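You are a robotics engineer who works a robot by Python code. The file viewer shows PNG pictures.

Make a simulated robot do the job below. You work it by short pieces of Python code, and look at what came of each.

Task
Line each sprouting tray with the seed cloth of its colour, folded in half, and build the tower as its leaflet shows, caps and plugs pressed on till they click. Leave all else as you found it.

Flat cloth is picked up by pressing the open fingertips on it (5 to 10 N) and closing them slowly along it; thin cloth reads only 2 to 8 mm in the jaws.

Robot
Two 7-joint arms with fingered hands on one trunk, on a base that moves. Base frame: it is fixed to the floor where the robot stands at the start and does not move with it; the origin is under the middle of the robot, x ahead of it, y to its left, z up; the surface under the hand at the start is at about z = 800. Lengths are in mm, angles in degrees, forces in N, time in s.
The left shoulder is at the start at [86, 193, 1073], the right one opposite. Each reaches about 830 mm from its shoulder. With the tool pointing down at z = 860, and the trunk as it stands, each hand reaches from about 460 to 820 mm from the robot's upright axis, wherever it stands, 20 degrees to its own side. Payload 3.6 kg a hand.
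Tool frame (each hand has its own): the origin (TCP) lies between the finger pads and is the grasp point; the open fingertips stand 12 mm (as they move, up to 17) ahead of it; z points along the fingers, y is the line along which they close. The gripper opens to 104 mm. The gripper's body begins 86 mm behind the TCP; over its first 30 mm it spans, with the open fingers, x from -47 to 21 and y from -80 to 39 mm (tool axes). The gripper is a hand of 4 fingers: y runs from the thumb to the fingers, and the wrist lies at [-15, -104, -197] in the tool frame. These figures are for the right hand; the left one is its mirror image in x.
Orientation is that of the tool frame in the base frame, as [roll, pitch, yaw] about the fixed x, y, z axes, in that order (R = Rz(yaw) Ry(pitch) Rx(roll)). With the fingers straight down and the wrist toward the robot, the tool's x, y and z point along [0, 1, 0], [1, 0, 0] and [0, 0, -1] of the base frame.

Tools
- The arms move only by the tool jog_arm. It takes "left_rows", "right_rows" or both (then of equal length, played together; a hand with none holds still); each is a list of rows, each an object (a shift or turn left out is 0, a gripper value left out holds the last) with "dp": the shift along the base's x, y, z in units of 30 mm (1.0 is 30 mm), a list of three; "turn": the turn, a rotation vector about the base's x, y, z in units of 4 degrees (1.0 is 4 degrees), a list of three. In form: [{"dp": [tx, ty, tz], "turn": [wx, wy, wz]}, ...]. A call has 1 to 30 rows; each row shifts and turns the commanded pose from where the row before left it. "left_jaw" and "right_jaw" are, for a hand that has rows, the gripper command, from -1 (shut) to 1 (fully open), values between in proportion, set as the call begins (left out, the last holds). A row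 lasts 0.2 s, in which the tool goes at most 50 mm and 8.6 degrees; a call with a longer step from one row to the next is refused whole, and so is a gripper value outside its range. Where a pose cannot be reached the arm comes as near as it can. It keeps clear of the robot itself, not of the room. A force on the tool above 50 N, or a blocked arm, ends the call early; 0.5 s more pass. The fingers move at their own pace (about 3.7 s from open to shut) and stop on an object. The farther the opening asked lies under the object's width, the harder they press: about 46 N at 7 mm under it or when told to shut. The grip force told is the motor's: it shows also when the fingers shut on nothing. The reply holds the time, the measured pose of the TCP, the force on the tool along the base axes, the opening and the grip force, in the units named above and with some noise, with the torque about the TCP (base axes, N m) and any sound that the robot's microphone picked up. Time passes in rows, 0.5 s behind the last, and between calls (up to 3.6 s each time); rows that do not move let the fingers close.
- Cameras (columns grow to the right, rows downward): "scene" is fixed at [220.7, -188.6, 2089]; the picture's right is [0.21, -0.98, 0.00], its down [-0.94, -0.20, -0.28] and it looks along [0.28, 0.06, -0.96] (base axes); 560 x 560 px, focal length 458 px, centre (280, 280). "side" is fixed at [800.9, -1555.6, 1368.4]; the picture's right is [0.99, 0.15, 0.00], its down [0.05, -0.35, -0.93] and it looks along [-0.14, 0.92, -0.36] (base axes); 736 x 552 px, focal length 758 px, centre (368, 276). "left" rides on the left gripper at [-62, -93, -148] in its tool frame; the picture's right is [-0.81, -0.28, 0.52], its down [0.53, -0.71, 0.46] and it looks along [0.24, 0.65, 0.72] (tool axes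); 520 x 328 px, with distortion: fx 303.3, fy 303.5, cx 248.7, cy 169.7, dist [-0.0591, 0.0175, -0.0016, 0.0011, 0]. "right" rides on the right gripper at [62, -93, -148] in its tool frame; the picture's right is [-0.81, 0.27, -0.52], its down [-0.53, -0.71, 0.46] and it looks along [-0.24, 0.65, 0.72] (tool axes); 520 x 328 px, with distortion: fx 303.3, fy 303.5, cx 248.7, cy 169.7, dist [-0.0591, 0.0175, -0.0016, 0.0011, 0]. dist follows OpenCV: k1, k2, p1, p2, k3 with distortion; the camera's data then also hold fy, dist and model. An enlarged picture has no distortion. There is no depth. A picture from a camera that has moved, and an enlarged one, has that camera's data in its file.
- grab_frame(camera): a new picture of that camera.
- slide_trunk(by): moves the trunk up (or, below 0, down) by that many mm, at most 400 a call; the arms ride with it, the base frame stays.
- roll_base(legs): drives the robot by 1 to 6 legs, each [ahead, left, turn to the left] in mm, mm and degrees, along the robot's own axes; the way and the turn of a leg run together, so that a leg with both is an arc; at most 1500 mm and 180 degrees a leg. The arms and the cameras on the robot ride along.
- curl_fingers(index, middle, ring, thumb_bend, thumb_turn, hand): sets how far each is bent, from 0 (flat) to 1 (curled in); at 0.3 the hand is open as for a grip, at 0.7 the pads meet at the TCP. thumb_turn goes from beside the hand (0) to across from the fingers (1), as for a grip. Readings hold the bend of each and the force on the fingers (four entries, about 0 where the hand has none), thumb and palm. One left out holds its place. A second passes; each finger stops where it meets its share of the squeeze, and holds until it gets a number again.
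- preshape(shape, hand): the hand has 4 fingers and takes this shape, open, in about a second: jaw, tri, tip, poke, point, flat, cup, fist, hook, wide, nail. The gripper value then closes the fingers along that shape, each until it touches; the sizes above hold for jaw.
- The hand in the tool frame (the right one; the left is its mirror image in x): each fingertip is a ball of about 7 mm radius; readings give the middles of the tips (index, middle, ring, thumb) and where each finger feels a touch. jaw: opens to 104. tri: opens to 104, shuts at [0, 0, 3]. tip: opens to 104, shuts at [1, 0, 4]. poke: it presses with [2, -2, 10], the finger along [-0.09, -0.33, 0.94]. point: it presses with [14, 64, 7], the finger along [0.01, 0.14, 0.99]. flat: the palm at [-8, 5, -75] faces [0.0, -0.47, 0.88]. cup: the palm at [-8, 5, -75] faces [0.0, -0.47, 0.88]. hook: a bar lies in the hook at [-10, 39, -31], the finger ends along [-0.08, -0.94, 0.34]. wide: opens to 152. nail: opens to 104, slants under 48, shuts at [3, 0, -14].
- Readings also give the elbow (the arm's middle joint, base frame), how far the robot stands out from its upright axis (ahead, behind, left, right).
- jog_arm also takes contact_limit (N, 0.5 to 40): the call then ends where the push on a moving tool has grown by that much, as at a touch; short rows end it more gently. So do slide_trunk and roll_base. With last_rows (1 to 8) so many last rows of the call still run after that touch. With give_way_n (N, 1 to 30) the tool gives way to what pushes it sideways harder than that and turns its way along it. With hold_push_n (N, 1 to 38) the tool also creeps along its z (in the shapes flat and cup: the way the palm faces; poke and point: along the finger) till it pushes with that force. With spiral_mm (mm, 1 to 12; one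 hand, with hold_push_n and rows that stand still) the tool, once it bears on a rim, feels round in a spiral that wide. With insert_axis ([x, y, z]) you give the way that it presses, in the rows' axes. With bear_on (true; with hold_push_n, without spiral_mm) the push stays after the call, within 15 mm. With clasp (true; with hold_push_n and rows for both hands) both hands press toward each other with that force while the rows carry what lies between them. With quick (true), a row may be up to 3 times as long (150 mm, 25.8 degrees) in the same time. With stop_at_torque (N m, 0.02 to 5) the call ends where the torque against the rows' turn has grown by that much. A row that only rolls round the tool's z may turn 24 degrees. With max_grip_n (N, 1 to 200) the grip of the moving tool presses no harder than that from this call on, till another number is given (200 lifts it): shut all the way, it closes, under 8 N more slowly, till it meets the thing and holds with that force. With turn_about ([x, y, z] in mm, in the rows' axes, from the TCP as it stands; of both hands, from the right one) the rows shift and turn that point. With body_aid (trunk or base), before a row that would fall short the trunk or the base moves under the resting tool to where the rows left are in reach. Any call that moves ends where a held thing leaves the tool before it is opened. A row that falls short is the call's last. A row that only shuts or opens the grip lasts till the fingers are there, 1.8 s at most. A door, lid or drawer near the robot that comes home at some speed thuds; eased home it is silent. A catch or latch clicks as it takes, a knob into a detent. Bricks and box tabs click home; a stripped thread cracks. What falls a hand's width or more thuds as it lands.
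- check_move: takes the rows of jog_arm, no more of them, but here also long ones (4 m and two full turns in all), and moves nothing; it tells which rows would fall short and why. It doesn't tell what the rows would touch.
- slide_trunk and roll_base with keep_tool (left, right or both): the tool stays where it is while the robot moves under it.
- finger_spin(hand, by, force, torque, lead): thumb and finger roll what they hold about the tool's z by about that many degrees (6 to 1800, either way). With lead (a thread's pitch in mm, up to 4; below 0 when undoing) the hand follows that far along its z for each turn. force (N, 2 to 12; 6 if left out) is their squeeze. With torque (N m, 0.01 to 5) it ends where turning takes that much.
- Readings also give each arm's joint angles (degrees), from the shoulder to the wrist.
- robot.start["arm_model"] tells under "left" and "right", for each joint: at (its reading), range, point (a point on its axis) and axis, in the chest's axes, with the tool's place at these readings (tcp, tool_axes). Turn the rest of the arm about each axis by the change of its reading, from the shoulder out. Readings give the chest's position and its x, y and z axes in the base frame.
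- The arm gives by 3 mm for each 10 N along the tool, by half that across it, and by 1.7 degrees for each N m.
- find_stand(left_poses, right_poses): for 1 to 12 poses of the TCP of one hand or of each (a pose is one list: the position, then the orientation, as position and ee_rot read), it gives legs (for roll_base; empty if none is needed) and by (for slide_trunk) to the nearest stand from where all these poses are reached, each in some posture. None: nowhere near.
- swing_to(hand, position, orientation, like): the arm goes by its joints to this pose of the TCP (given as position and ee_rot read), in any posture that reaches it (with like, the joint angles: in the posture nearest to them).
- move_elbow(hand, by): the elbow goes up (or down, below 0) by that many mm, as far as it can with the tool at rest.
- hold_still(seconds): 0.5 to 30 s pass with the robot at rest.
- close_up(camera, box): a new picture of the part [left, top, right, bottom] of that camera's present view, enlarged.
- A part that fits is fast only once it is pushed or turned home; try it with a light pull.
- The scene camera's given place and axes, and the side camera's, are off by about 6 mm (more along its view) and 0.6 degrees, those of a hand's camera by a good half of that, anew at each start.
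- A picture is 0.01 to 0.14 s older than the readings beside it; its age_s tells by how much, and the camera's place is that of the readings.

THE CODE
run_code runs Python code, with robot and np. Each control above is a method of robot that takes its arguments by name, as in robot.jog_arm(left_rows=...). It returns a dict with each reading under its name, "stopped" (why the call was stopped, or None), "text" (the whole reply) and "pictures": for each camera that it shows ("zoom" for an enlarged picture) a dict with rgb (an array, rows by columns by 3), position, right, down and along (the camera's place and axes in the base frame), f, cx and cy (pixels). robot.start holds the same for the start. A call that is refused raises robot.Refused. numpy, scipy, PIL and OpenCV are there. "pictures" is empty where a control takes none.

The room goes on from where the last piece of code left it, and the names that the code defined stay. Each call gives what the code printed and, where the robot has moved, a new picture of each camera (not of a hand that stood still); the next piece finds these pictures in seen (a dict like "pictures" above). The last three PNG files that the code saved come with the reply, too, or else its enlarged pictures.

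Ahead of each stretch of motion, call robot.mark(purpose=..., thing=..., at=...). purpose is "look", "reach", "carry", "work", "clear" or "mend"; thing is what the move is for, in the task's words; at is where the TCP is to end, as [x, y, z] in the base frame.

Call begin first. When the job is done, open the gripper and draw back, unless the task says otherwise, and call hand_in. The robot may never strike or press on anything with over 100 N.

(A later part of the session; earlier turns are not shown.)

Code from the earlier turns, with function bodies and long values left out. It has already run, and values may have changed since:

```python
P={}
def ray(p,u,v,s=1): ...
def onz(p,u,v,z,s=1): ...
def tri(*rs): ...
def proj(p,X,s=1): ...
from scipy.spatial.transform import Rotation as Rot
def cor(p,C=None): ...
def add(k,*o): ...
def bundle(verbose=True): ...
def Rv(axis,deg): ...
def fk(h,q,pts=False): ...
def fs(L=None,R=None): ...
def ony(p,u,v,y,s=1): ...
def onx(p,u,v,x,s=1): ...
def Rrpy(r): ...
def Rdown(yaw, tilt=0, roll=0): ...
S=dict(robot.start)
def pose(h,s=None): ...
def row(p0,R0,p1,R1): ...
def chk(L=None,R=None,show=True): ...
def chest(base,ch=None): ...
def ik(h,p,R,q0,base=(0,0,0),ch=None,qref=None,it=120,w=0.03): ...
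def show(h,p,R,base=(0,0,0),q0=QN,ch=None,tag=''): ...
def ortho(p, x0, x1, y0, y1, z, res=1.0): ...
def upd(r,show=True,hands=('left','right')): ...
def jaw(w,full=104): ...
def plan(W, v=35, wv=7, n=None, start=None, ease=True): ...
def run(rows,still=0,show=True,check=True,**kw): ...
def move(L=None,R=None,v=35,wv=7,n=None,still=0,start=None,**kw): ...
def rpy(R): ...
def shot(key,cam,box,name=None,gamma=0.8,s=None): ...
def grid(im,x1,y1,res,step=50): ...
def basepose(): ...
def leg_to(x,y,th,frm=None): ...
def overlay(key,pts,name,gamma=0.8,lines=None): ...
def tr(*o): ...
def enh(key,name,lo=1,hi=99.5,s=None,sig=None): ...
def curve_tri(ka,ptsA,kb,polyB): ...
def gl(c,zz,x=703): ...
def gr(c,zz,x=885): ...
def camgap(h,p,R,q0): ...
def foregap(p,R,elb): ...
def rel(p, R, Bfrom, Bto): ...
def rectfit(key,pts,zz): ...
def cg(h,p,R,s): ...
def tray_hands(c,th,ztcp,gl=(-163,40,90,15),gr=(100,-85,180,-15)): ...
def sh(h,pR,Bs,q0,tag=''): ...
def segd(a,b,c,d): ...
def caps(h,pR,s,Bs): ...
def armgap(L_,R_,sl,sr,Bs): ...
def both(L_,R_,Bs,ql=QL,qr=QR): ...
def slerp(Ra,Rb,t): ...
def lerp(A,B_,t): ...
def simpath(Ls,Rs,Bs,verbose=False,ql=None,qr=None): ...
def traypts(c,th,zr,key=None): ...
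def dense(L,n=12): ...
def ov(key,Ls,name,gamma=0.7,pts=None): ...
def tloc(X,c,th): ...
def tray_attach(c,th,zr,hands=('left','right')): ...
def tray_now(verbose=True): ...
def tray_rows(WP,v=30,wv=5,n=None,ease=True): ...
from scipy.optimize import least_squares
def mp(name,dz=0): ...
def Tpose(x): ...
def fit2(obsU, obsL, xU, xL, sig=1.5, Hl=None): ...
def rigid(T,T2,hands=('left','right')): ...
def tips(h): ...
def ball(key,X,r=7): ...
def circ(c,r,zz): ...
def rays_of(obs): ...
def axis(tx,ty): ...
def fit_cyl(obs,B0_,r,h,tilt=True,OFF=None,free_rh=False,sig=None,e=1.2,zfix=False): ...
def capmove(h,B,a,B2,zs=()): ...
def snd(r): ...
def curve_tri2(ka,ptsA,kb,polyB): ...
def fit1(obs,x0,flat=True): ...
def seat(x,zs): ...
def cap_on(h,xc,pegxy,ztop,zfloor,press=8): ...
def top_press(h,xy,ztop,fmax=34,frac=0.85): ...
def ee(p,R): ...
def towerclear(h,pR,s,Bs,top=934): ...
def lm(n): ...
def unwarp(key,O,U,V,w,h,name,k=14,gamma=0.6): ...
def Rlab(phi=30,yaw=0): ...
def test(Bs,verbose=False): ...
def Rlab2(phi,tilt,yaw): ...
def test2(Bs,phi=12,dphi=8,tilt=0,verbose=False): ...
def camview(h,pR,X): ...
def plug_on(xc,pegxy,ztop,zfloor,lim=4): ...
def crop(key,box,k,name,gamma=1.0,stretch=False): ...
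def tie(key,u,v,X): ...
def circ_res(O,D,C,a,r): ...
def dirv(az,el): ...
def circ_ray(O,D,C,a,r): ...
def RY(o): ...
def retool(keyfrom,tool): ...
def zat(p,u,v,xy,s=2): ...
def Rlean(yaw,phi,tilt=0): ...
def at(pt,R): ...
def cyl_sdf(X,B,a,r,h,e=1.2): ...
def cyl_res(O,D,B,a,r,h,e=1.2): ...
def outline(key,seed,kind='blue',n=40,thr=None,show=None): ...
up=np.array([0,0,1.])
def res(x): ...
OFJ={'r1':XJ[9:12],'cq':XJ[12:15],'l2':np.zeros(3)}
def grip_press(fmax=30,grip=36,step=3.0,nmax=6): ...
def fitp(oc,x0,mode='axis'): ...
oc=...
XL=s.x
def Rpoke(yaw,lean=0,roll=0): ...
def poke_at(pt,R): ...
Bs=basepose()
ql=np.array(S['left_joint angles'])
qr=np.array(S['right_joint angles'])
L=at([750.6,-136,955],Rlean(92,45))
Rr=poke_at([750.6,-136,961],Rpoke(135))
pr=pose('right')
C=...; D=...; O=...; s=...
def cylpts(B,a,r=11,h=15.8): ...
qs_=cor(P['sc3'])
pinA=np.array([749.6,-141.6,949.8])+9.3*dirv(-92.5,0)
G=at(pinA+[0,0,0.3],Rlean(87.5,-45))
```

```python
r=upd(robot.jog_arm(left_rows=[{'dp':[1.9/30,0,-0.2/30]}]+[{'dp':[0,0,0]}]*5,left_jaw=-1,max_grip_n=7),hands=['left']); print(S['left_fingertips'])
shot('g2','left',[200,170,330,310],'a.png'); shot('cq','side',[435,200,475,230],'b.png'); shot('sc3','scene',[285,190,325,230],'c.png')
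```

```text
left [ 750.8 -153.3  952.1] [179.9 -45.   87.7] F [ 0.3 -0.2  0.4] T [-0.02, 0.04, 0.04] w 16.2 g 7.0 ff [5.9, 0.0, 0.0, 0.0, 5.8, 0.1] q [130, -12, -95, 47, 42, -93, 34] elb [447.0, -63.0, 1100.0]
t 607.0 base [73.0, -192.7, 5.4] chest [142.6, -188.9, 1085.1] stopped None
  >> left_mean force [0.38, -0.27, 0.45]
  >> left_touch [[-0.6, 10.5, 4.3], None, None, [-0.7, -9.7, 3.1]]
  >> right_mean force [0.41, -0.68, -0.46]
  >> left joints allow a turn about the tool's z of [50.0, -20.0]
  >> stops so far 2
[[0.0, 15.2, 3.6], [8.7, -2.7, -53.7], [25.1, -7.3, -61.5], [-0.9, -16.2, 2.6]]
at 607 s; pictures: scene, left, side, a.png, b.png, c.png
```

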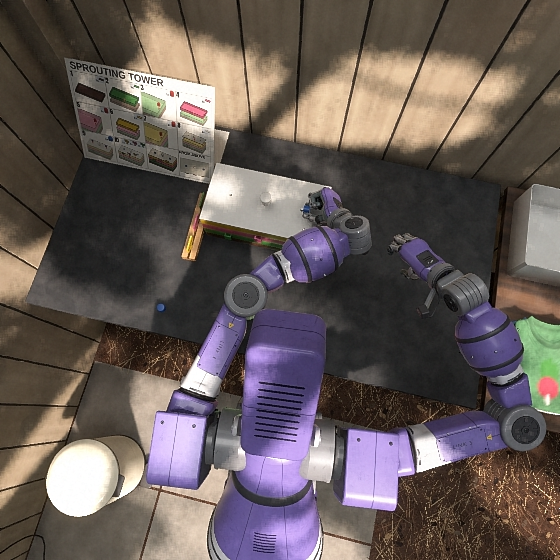

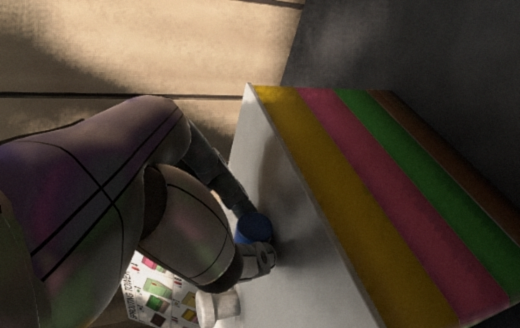

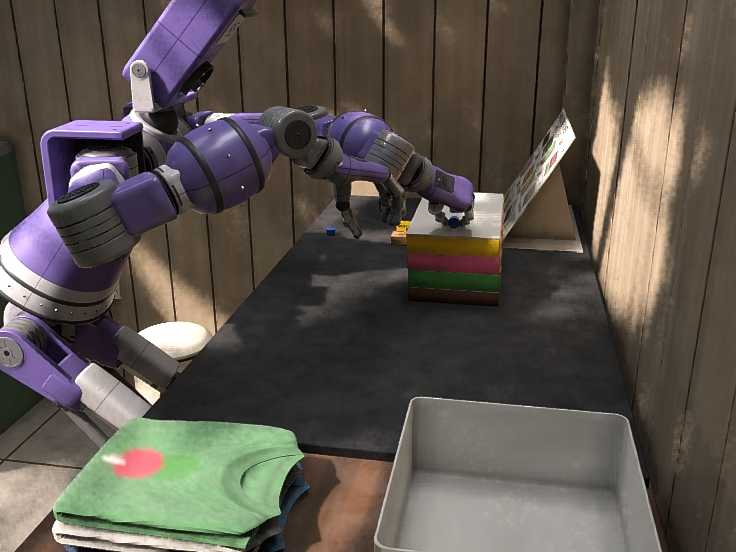

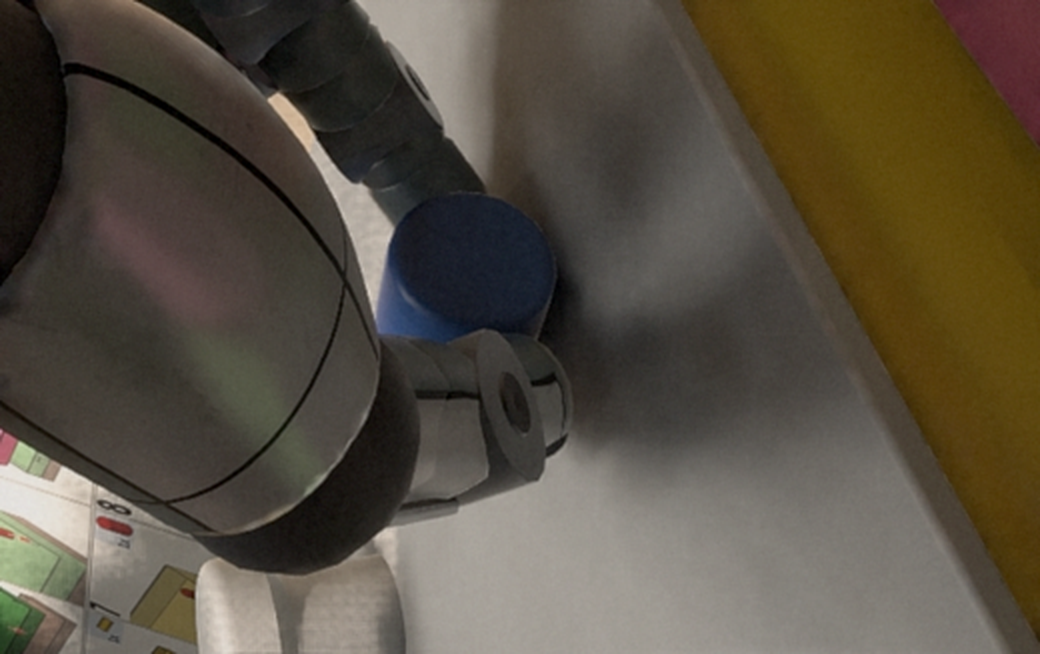

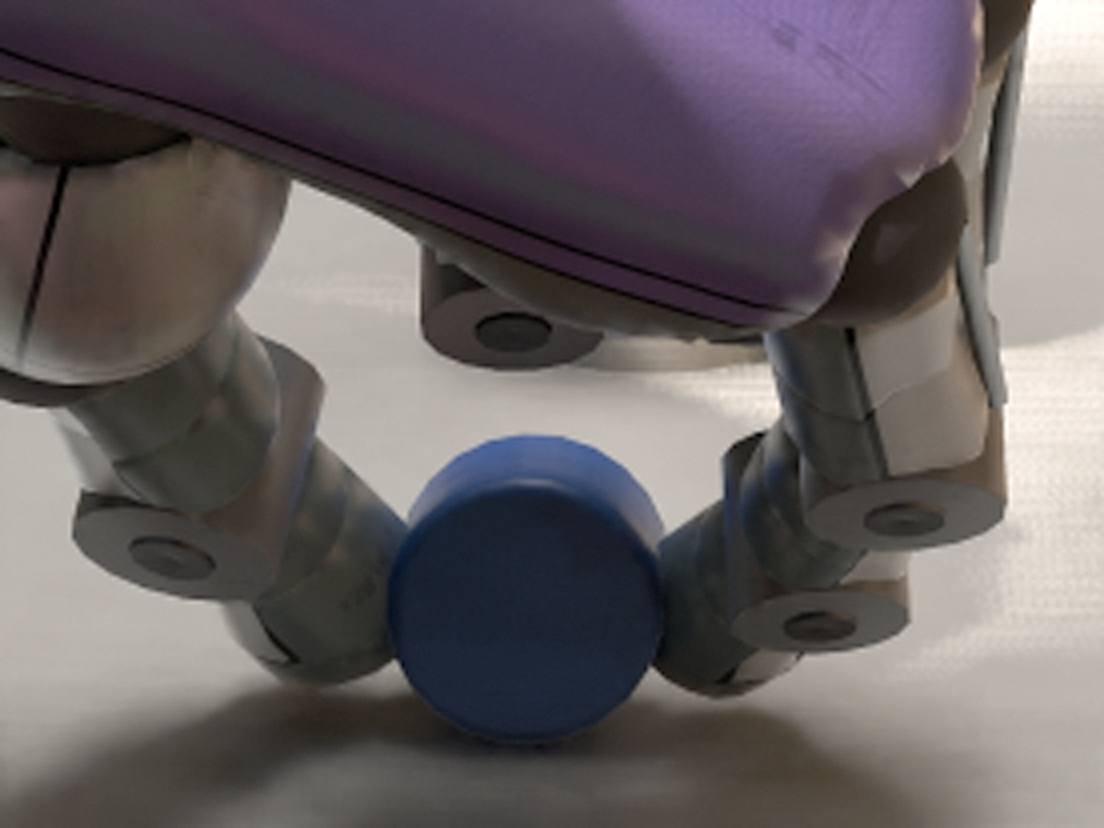

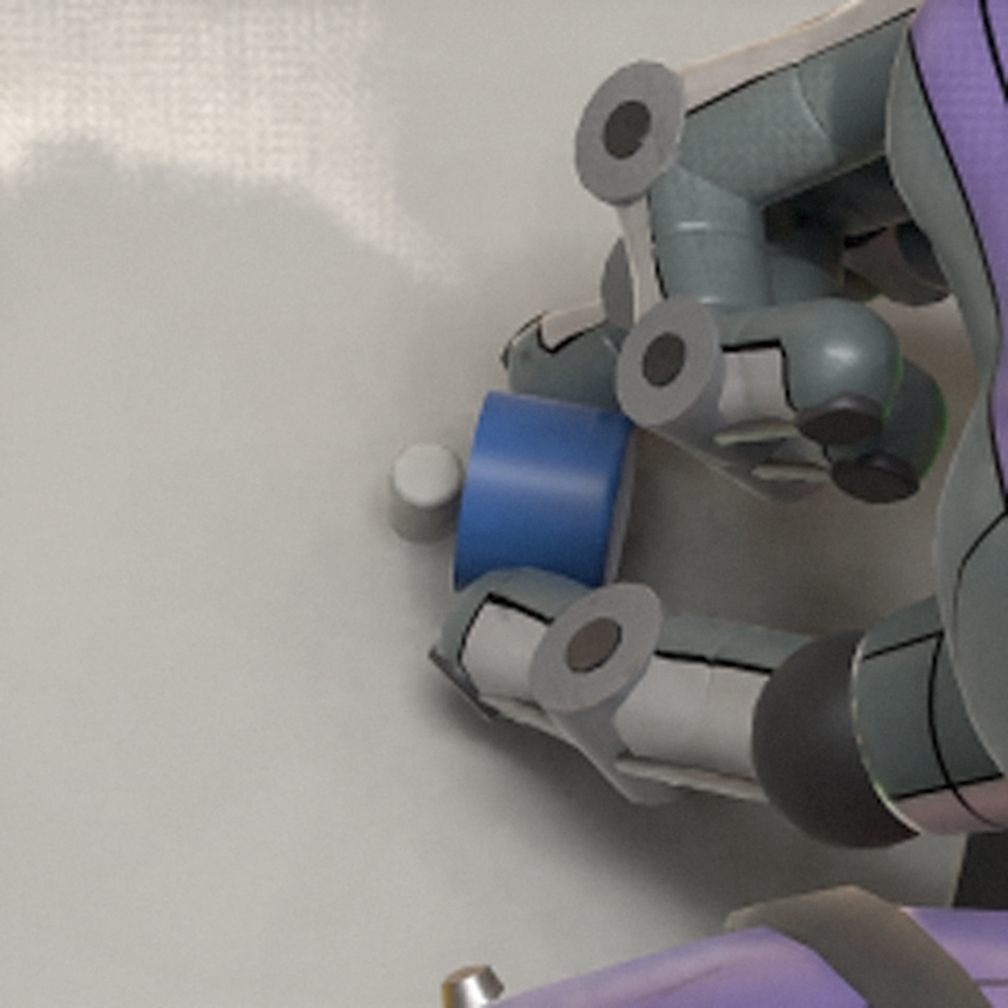

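```python
robot.mark(purpose='carry',thing="blue plug onto the lid's right peg",at=[751,-134,955])
W=[at([750.5,-152,968],Rlean(88,-42)),at([750.8,-143,978],Rlean(90,0)),at([750.8,-137,970],Rlean(92,38)),at([750.8,-136.5,963],Rlean(92,45))]
r=move(L=W,v=12,wv=6.5); print(S['left_fingertips'])
shot('l2','left',[200,170,330,310],'a.png'); shot('cq','side',[435,200,475,230],'b.png'); shot('r1','right',[140,35,200,80],'c.png'); shot('sc3','scene',[285,190,325,230])
```

```text
left [ 750.7 -134.5  965.8] [-179.7   45.    92.2] F [1.2 0.  0.5] T [0.06, 0.15, -0.13] w 17.3 g 6.9 ff [6.0, 0.0, 0.0, 0.0, 5.9, 0.0] q [105, 28, -54, 79, 72, -56, 54] elb [407.0, 152.0, 999.0]
t 611.2 base [73.0, -192.7, 5.4] chest [142.3, -188.8, 1086.4] stopped None
  >> left_touch [[0.1, 9.4, 2.9], None, None, [-1.0, -9.4, 3.3]]
  >> left joints allow a turn about the tool's z of [70.0, -80.0]
  >> stops so far 2
[[0.0, 15.2, 3.6], [8.6, -2.4, -59.4], [25.0, -5.6, -65.4], [-0.9, -16.2, 2.6]]
at 611 s; pictures: scene, left, side, a.png, b.png, c.png
```

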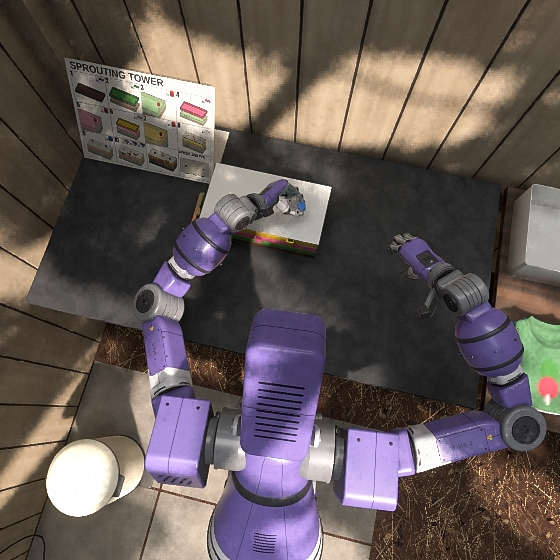

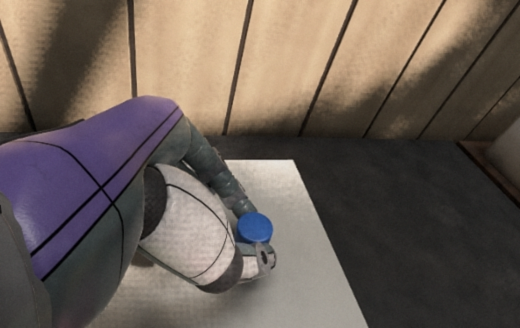

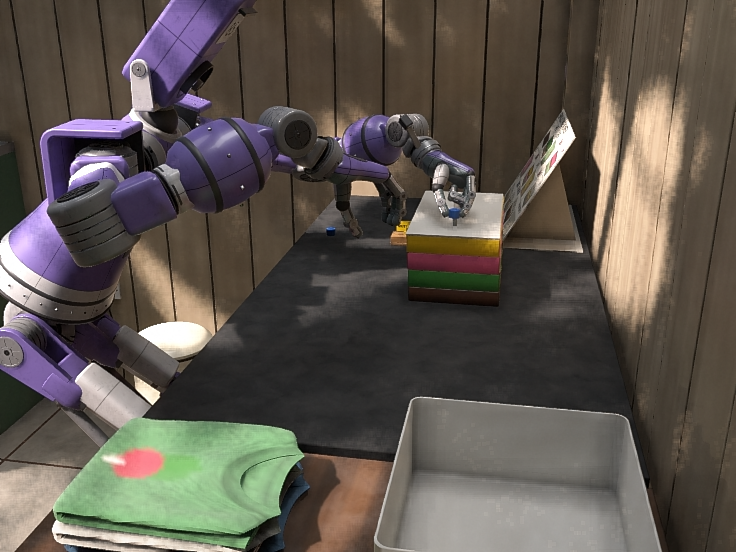

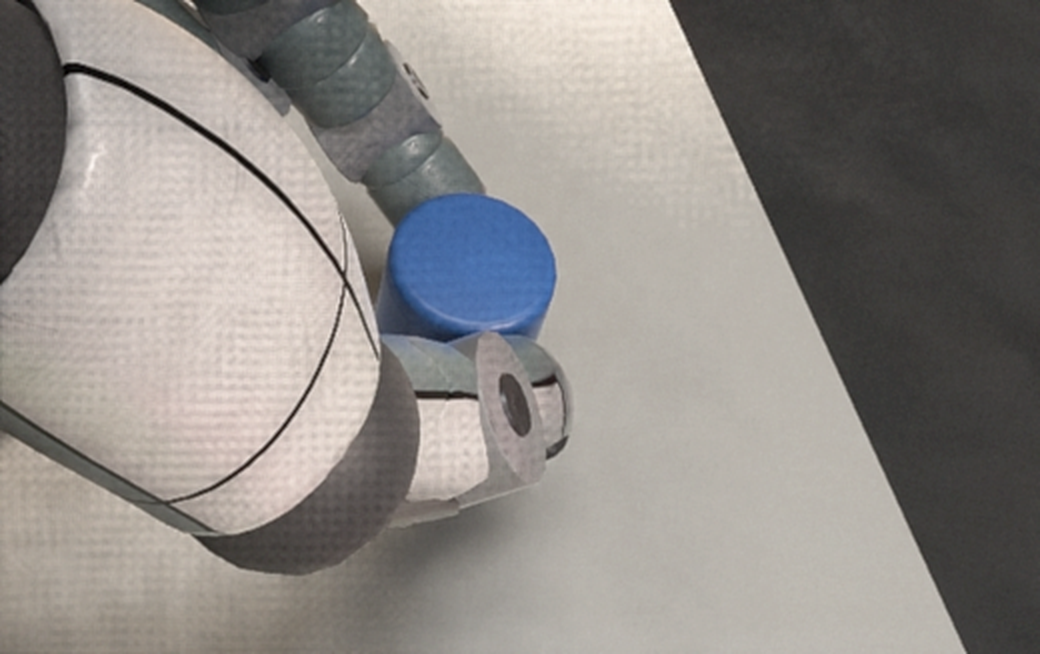

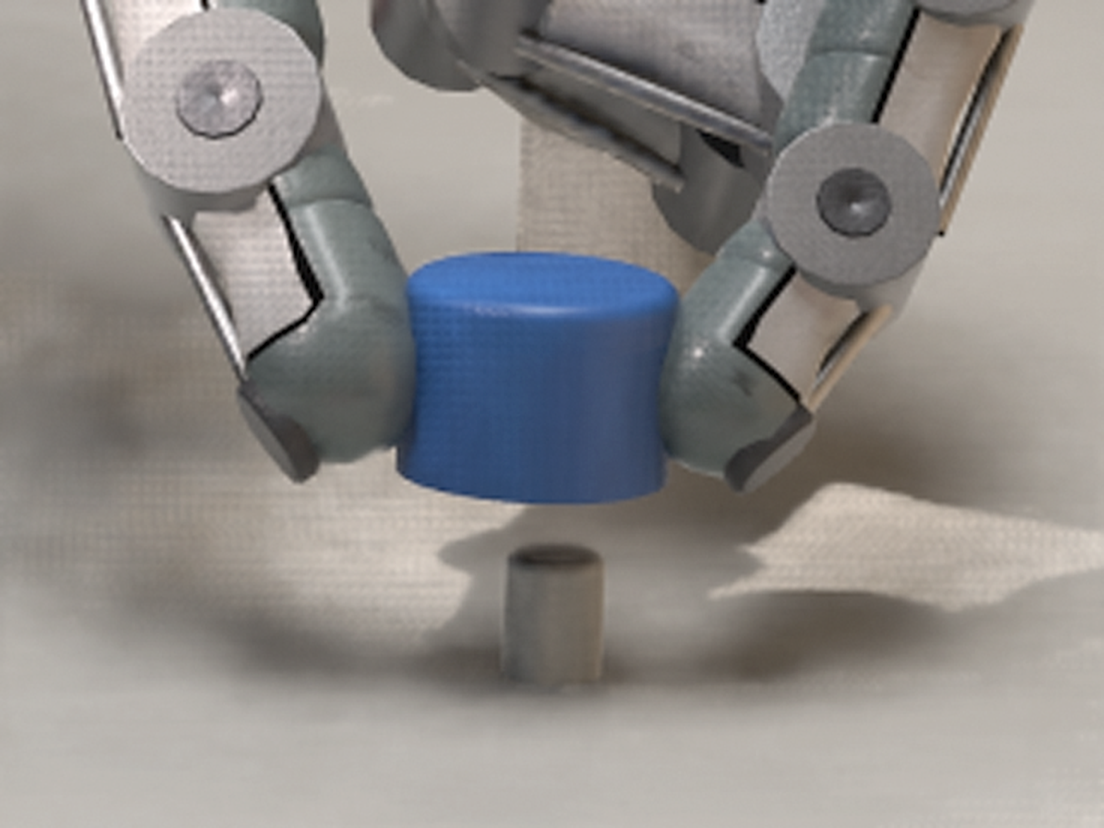

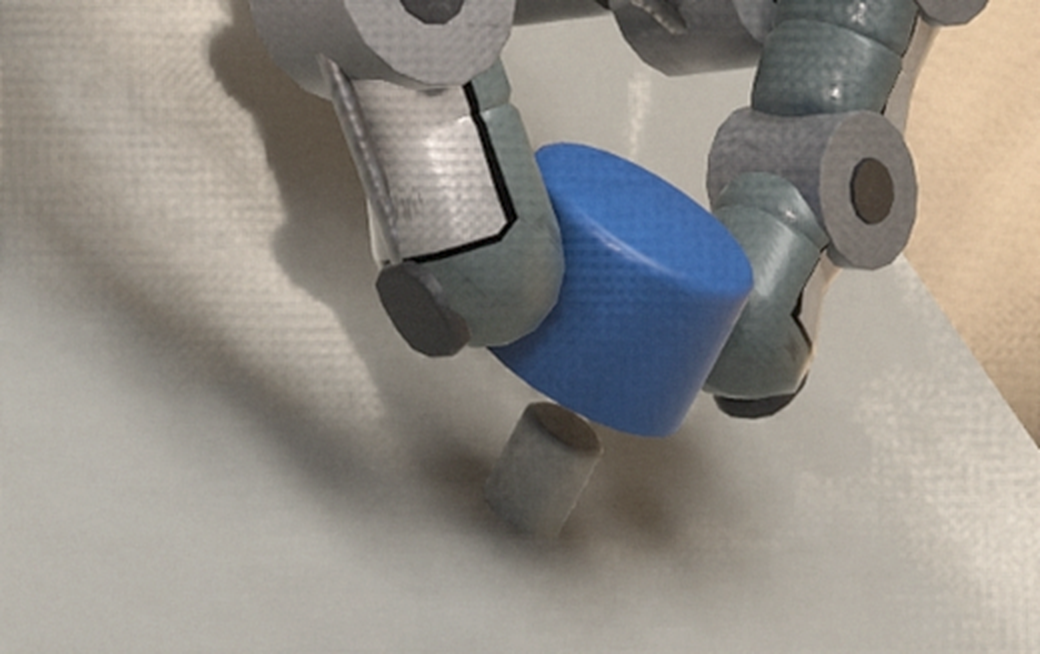

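```python
def fitpair(oP,oG,peg0,B0,off0,zl=938.8):
    keys=list(oP); RP_=rays_of(oP); RG_=rays_of(oG); O0=np.array([off0[k] for k in keys])
    def res(x):
        off=O0+x[7:].reshape(-1,3)
        O,D,C=RP_; a=cyl_res(O+off[[keys.index(k) for k in C]],D,x[:3],axis(x[3],x[4]),10.98,15.8,1.2)
        O,D,C=RG_; b=cyl_res(O+off[[keys.index(k) for k in C]],D,np.array([x[5],x[6],zl]),up,3.95,10.1,0.8)
        return np.concatenate([a,b,x[7:]*0.08])
    s=least_squares(res,np.r_[B0,0,0,peg0,np.zeros(3*len(keys))],loss='soft_l1',f_scale=0.2); x=s.x
    print('plug',x[:3],'tilt',x[3:5],'peg',x[5:7],'plug-peg',x[:2]-x[5:7],'rms %.2f'%s.fun[:-3*len(keys)].std(),dict(zip(keys,(O0+x[7:].reshape(-1,3)).round(1).tolist())))
    return x,dict(zip(keys,O0+x[7:].reshape(-1,3)))
oP={'cq':[(407,283),(425,264),(470,254),(530,251),(590,256),(640,268),(670,283),(679,298),(397,465),(415,481),(460,494),(520,503),(580,504),(630,498),(662,487)],
    'r1':[(538,150),(555,142),(585,146),(630,163),(675,189),(715,220),(742,252),(753,280),(735,325),(705,385),(680,425),(660,436),(630,433),(590,420),(545,396),(500,360)]}
oG={'cq':[(508,562),(506,610),(504,670),(525,547),(557,544),(588,549),(604,565),(603,620),(601,675)],'r1':[(486,490),(505,450),(527,408),(543,401),(575,410),(597,432),(602,450),(583,492),(563,528)]}
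xf,OF2=fitpair(oP,oG,[750.9,-136.5],[749.5,-136.5,955],OFJ)
```

```text
plug [ 749.09 -135.52  955.47] tilt [1.24 2.73] peg [ 751.45 -136.39] plug-peg [-2.36  0.87] rms 0.09 {'cq': [0.3, -0.2, 0.0], 'r1': [-1.8, -1.3, 1.5]}
at 611 s; pictures: none, as the robot has not moved
```

```python
W=capmove('left',xf[:3],axis(*xf[3:5]),xf[5:7],(951.2,))
r=move(L=W,n=4,show=False); print(pose('left')[0],'wanted',W[-1][0],S['left_wrist_force'])
shot('cq','side',[435,200,475,230],'b.png'); shot('r1','right',[140,35,200,80],'c.png')
```

```text
[ 752.9 -135.5  960.9] wanted [ 752.83 -135.86  961.6 ] [1.0, -0.1, 0.3]
at 612 s; pictures: scene, left, side, b.png, c.png
```

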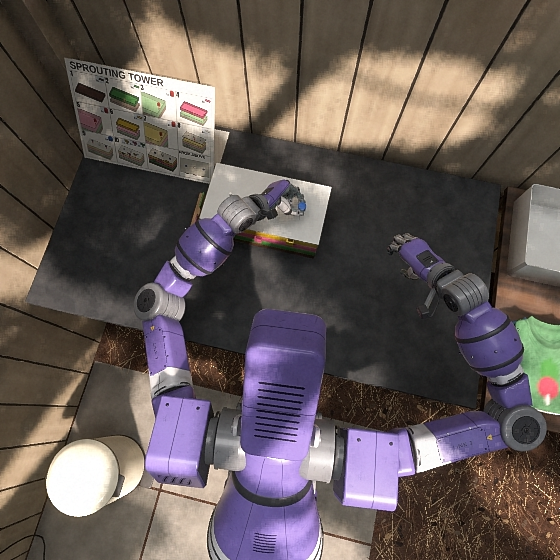

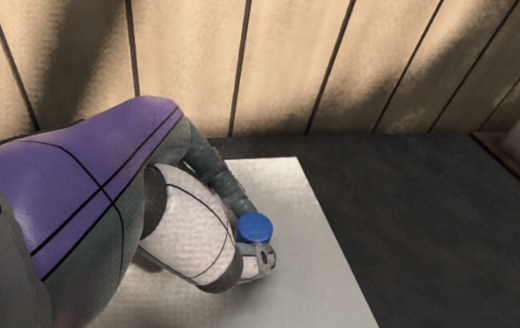

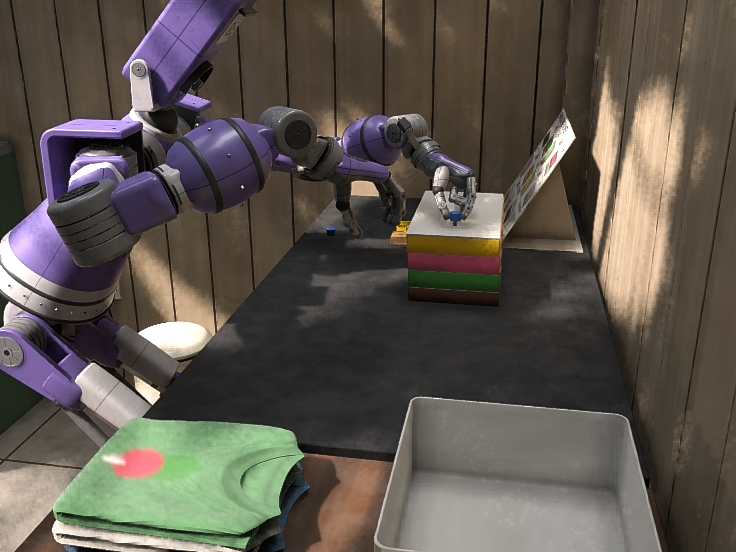

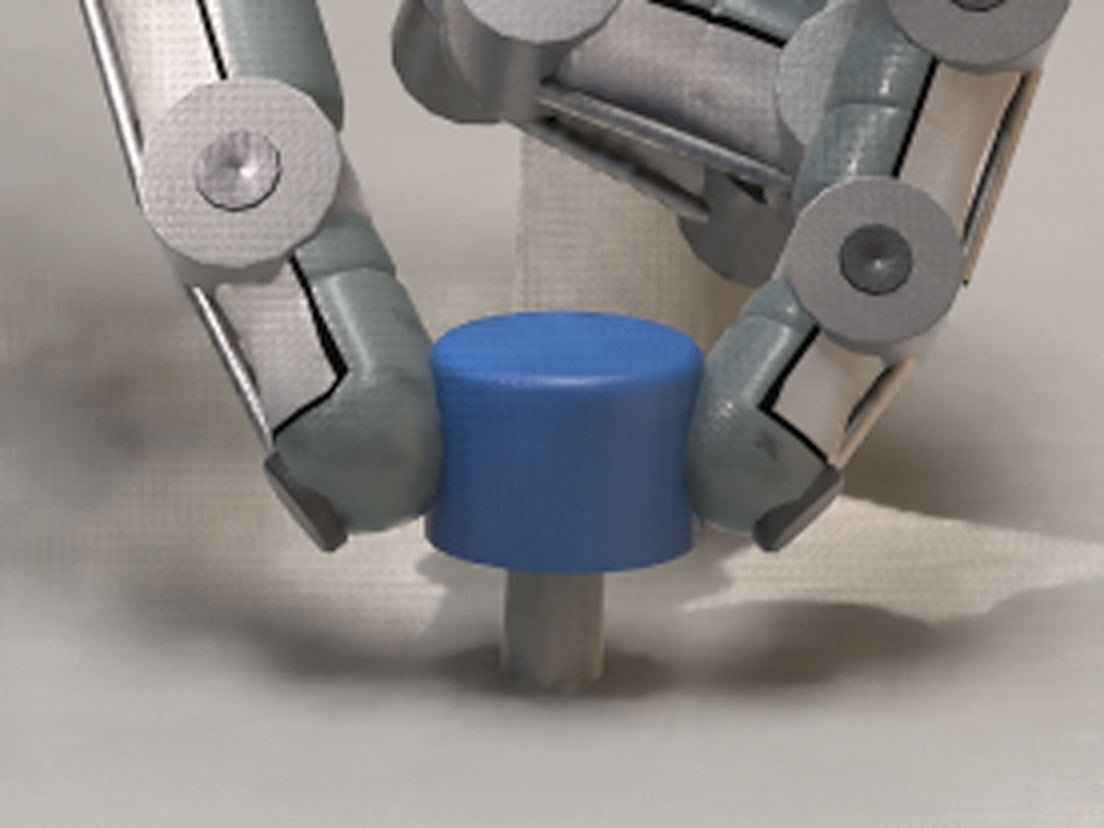

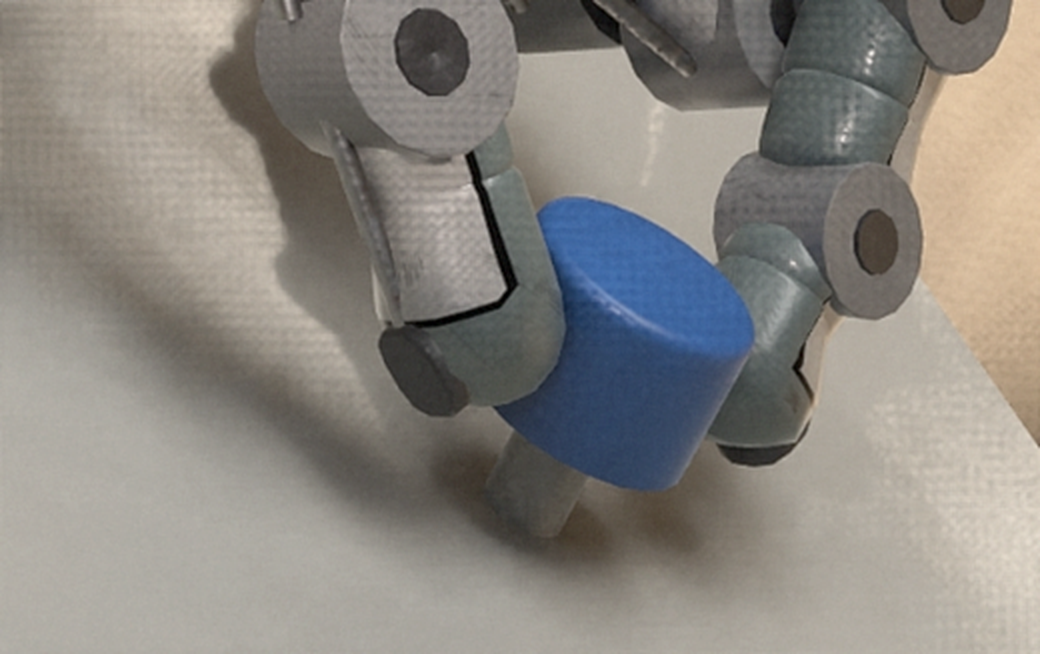

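```python
oP={'cq':[(432,347),(450,327),(495,314),(555,310),(615,314),(665,326),(694,342),(702,358),(425,534),(445,550),(490,564),(550,572),(610,571),(660,563),(692,549)],
    'r1':[(538,212),(555,199),(585,198),(630,212),(675,236),(715,268),(743,303),(755,335),(737,378),(708,433),(683,477),(660,490),(630,489),(590,477),(545,451),(500,415)]}
oG={'cq':[(506,600),(504,640),(502,670),(604,600),(603,640),(601,675)],'r1':[(486,488),(500,462),(513,435),(584,482),(573,505),(562,527),(545,537)]}
xf,OF3=fitpair(oP,oG,xf[5:7],[751.4,-136.4,951],OF2)
d=xf[5:7]-xf[:2]; print(d)
rows=[{'dp':[d[0]/30,d[1]/30,-0.5/30]},{'dp':[0,0,-0.7/30]}]; n=4; dzz=(xf[2]-1.2-945.2)/n; rows+=[{'dp':[0,0,-dzz/30]}]*n
if np.linalg.norm(d)<1.3:
    r=upd(robot.jog_arm(left_rows=rows,contact_limit=4),hands=['left']); snd(r)
shot('cq','side',[435,200,475,230],'b.png'); shot('r1','right',[140,35,200,80],'c.png'); shot('sc3','scene',[285,190,325,230],'a.png')
```

```text
plug [ 751.18 -137.06  950.4 ] tilt [-0.14 -0.13] peg [ 750.98 -137.18] plug-peg [0.2  0.12] rms 0.09 {'cq': [-0.2, -0.4, -0.4], 'r1': [-1.3, -1.1, 0.7]}
[-0.2  -0.12]
left [ 752.9 -135.5  957.1] [178.1  42.1  90.7] F [ 1.2 -0.3  1.5] T [0.04, 0.11, -0.1] w 17.4 g 7.4 ff [6.2, 0.1, 0.1, 0.0, 6.0, 0.0] q [105, 27, -56, 80, 69, -56, 54] elb [408.0, 151.0, 999.0]
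t 613.6 base [73.0, -192.7, 5.4] chest [142.2, -188.9, 1086.4] stopped None
  >> left_touch [[0.7, 10.2, 3.2], None, None, [-1.1, -9.9, 3.1]]
  >> left joints allow a turn about the tool's z of [70.0, -80.0]
  >> stops so far 2
[]
at 614 s; pictures: scene, left, side, b.png, c.png, a.png
```

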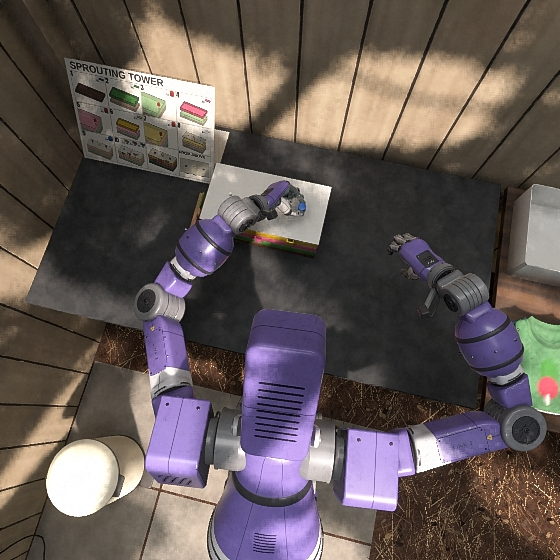

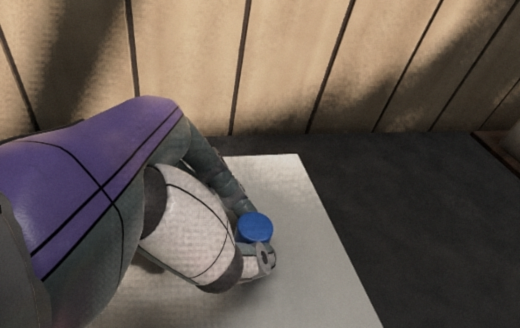

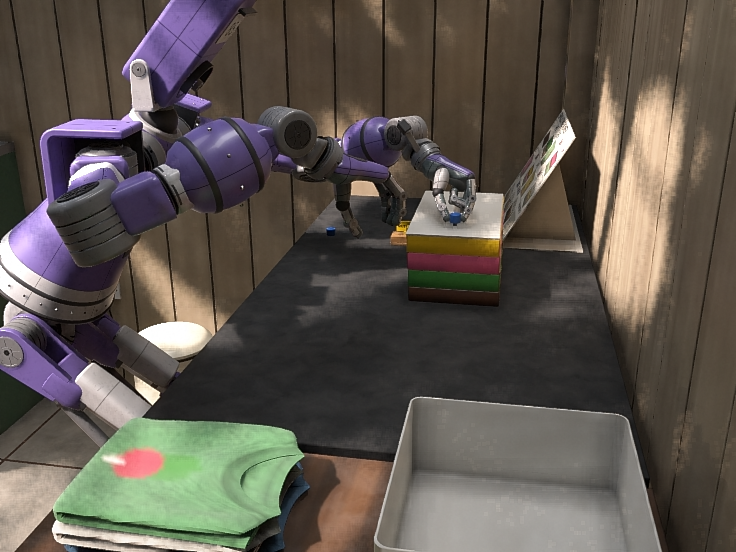

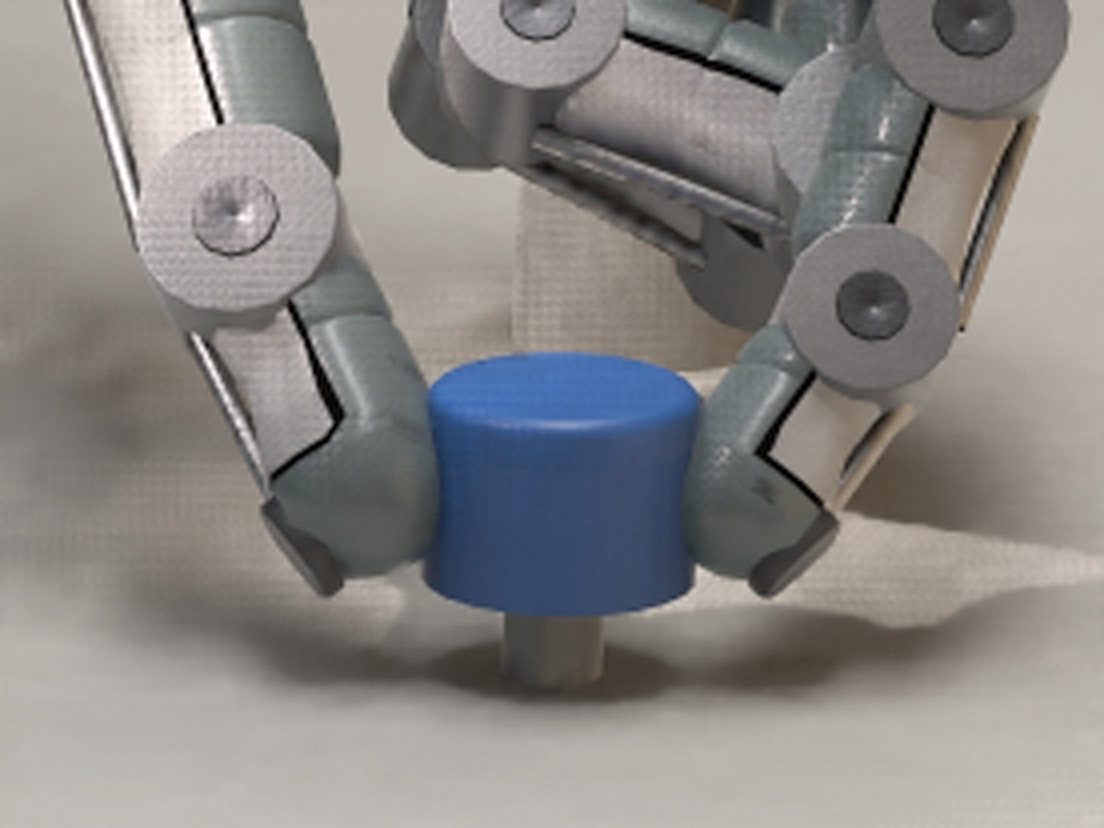

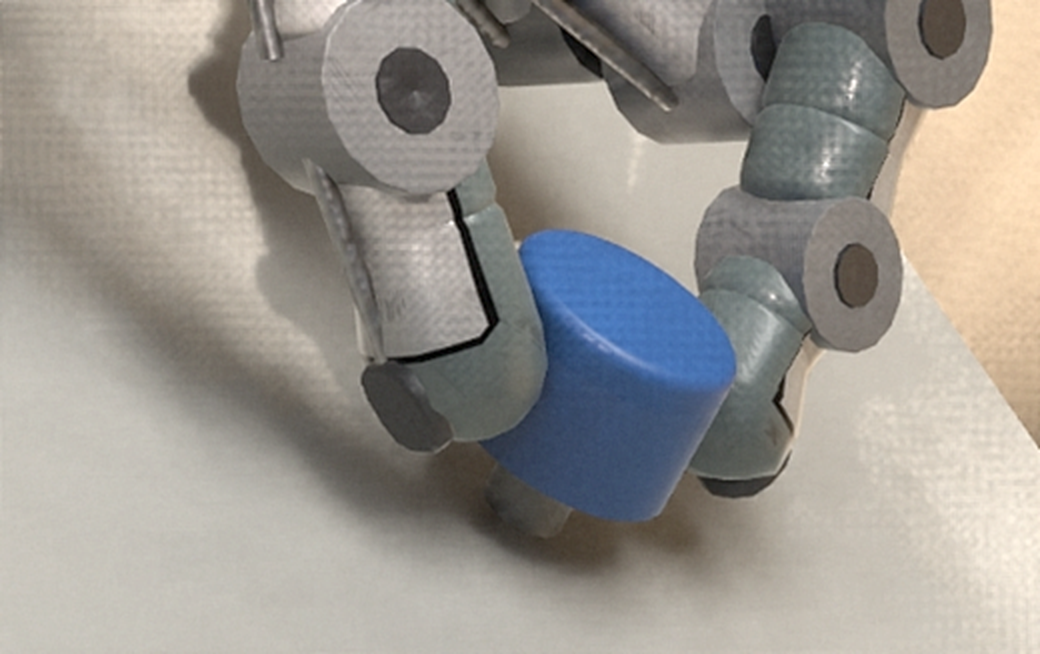

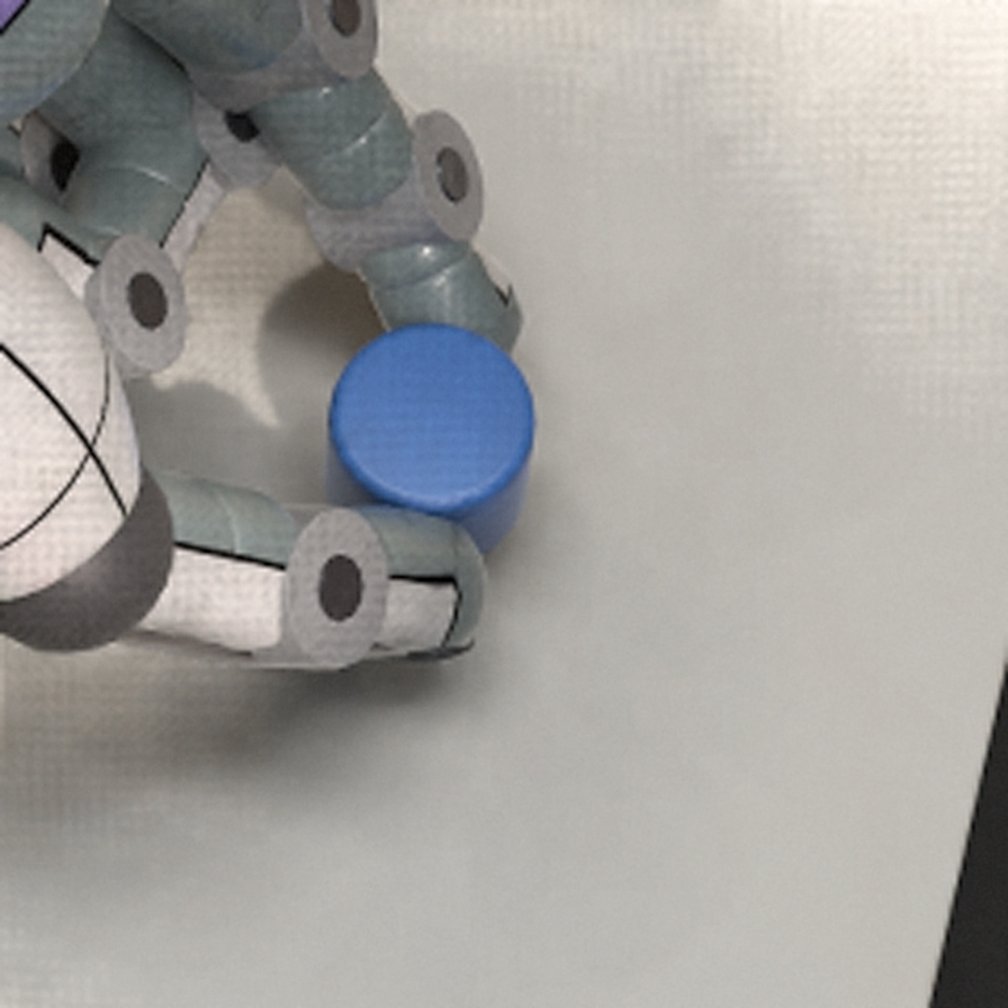

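```python
robot.mark(purpose='work',thing='blue plug: press its top with the right index till it clicks',at=[752,-138,967])
r=upd(robot.preshape(shape='poke',hand='right'),show=False); print(S['right_fingertips'])
TOP=np.array([752.5,-136,962.]); Rk=Rpoke(132)
WR=[poke_at([720,-215,1012],slerp(pose('right')[1],Rk,0.8)),poke_at(TOP+[-3,-8,34],Rk),poke_at(TOP+[0,0,12],Rk)]
chk(None,WR)
r=move(R=WR,v=32); print(pose('left')[0],S['left_wrist_force'],S['left_finger forces']); print(tips('right')[0])
shot('cq','side',[430,185,480,230],'b.png'); shot('r1','right',[170,150,340,310],'c.png'); shot('l2','left',[200,140,350,290],'a.png')
```

```text
[[1.0, 6.9, 5.2], [-9.6, -4.1, -42.2], [-25.3, -8.0, -50.1], [10.2, 0.5, -39.2]]
every row is in reach
right fingertips at the last pose, as now bent (base frame): [[759.0, -133.0, 982.0], [749.0, -160.0, 1021.0], [756.0, -177.0, 1026.0], [740.0, -142.0, 1022.0]]
right [ 753.  -138.6  983.9] [160.6  -5.1 132.8] F [ 0.8 -0.7 -0.4] T [0.1, 0.07, 0.11] w 0.0 g 0.1 ff [0.0, 0.0, 0.1, 0.0, 0.0, 0.0] q [122, 30, -76, 82, 75, -47, 19] elb [470.0, -487.0, 1072.0]
t 618.3 base [73.0, -192.7, 5.4] chest [142.1, -188.9, 1086.8] stopped None
  >> left_touch [[0.5, 10.1, 4.0], None, None, [0.0, -10.1, 3.2]]
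  >> right joints allow a turn about the tool's z of [120.0, -60.0]
  >> stops so far 2
[ 752.9 -136.3  956.5] [1.2, -0.3, 1.7] [5.7, 0.0, 0.1, 0.0, 5.6, 0.0]
[ 752.65 -136.36  981.96]
at 618 s; pictures: scene, right, side, b.png, c.png, a.png
```

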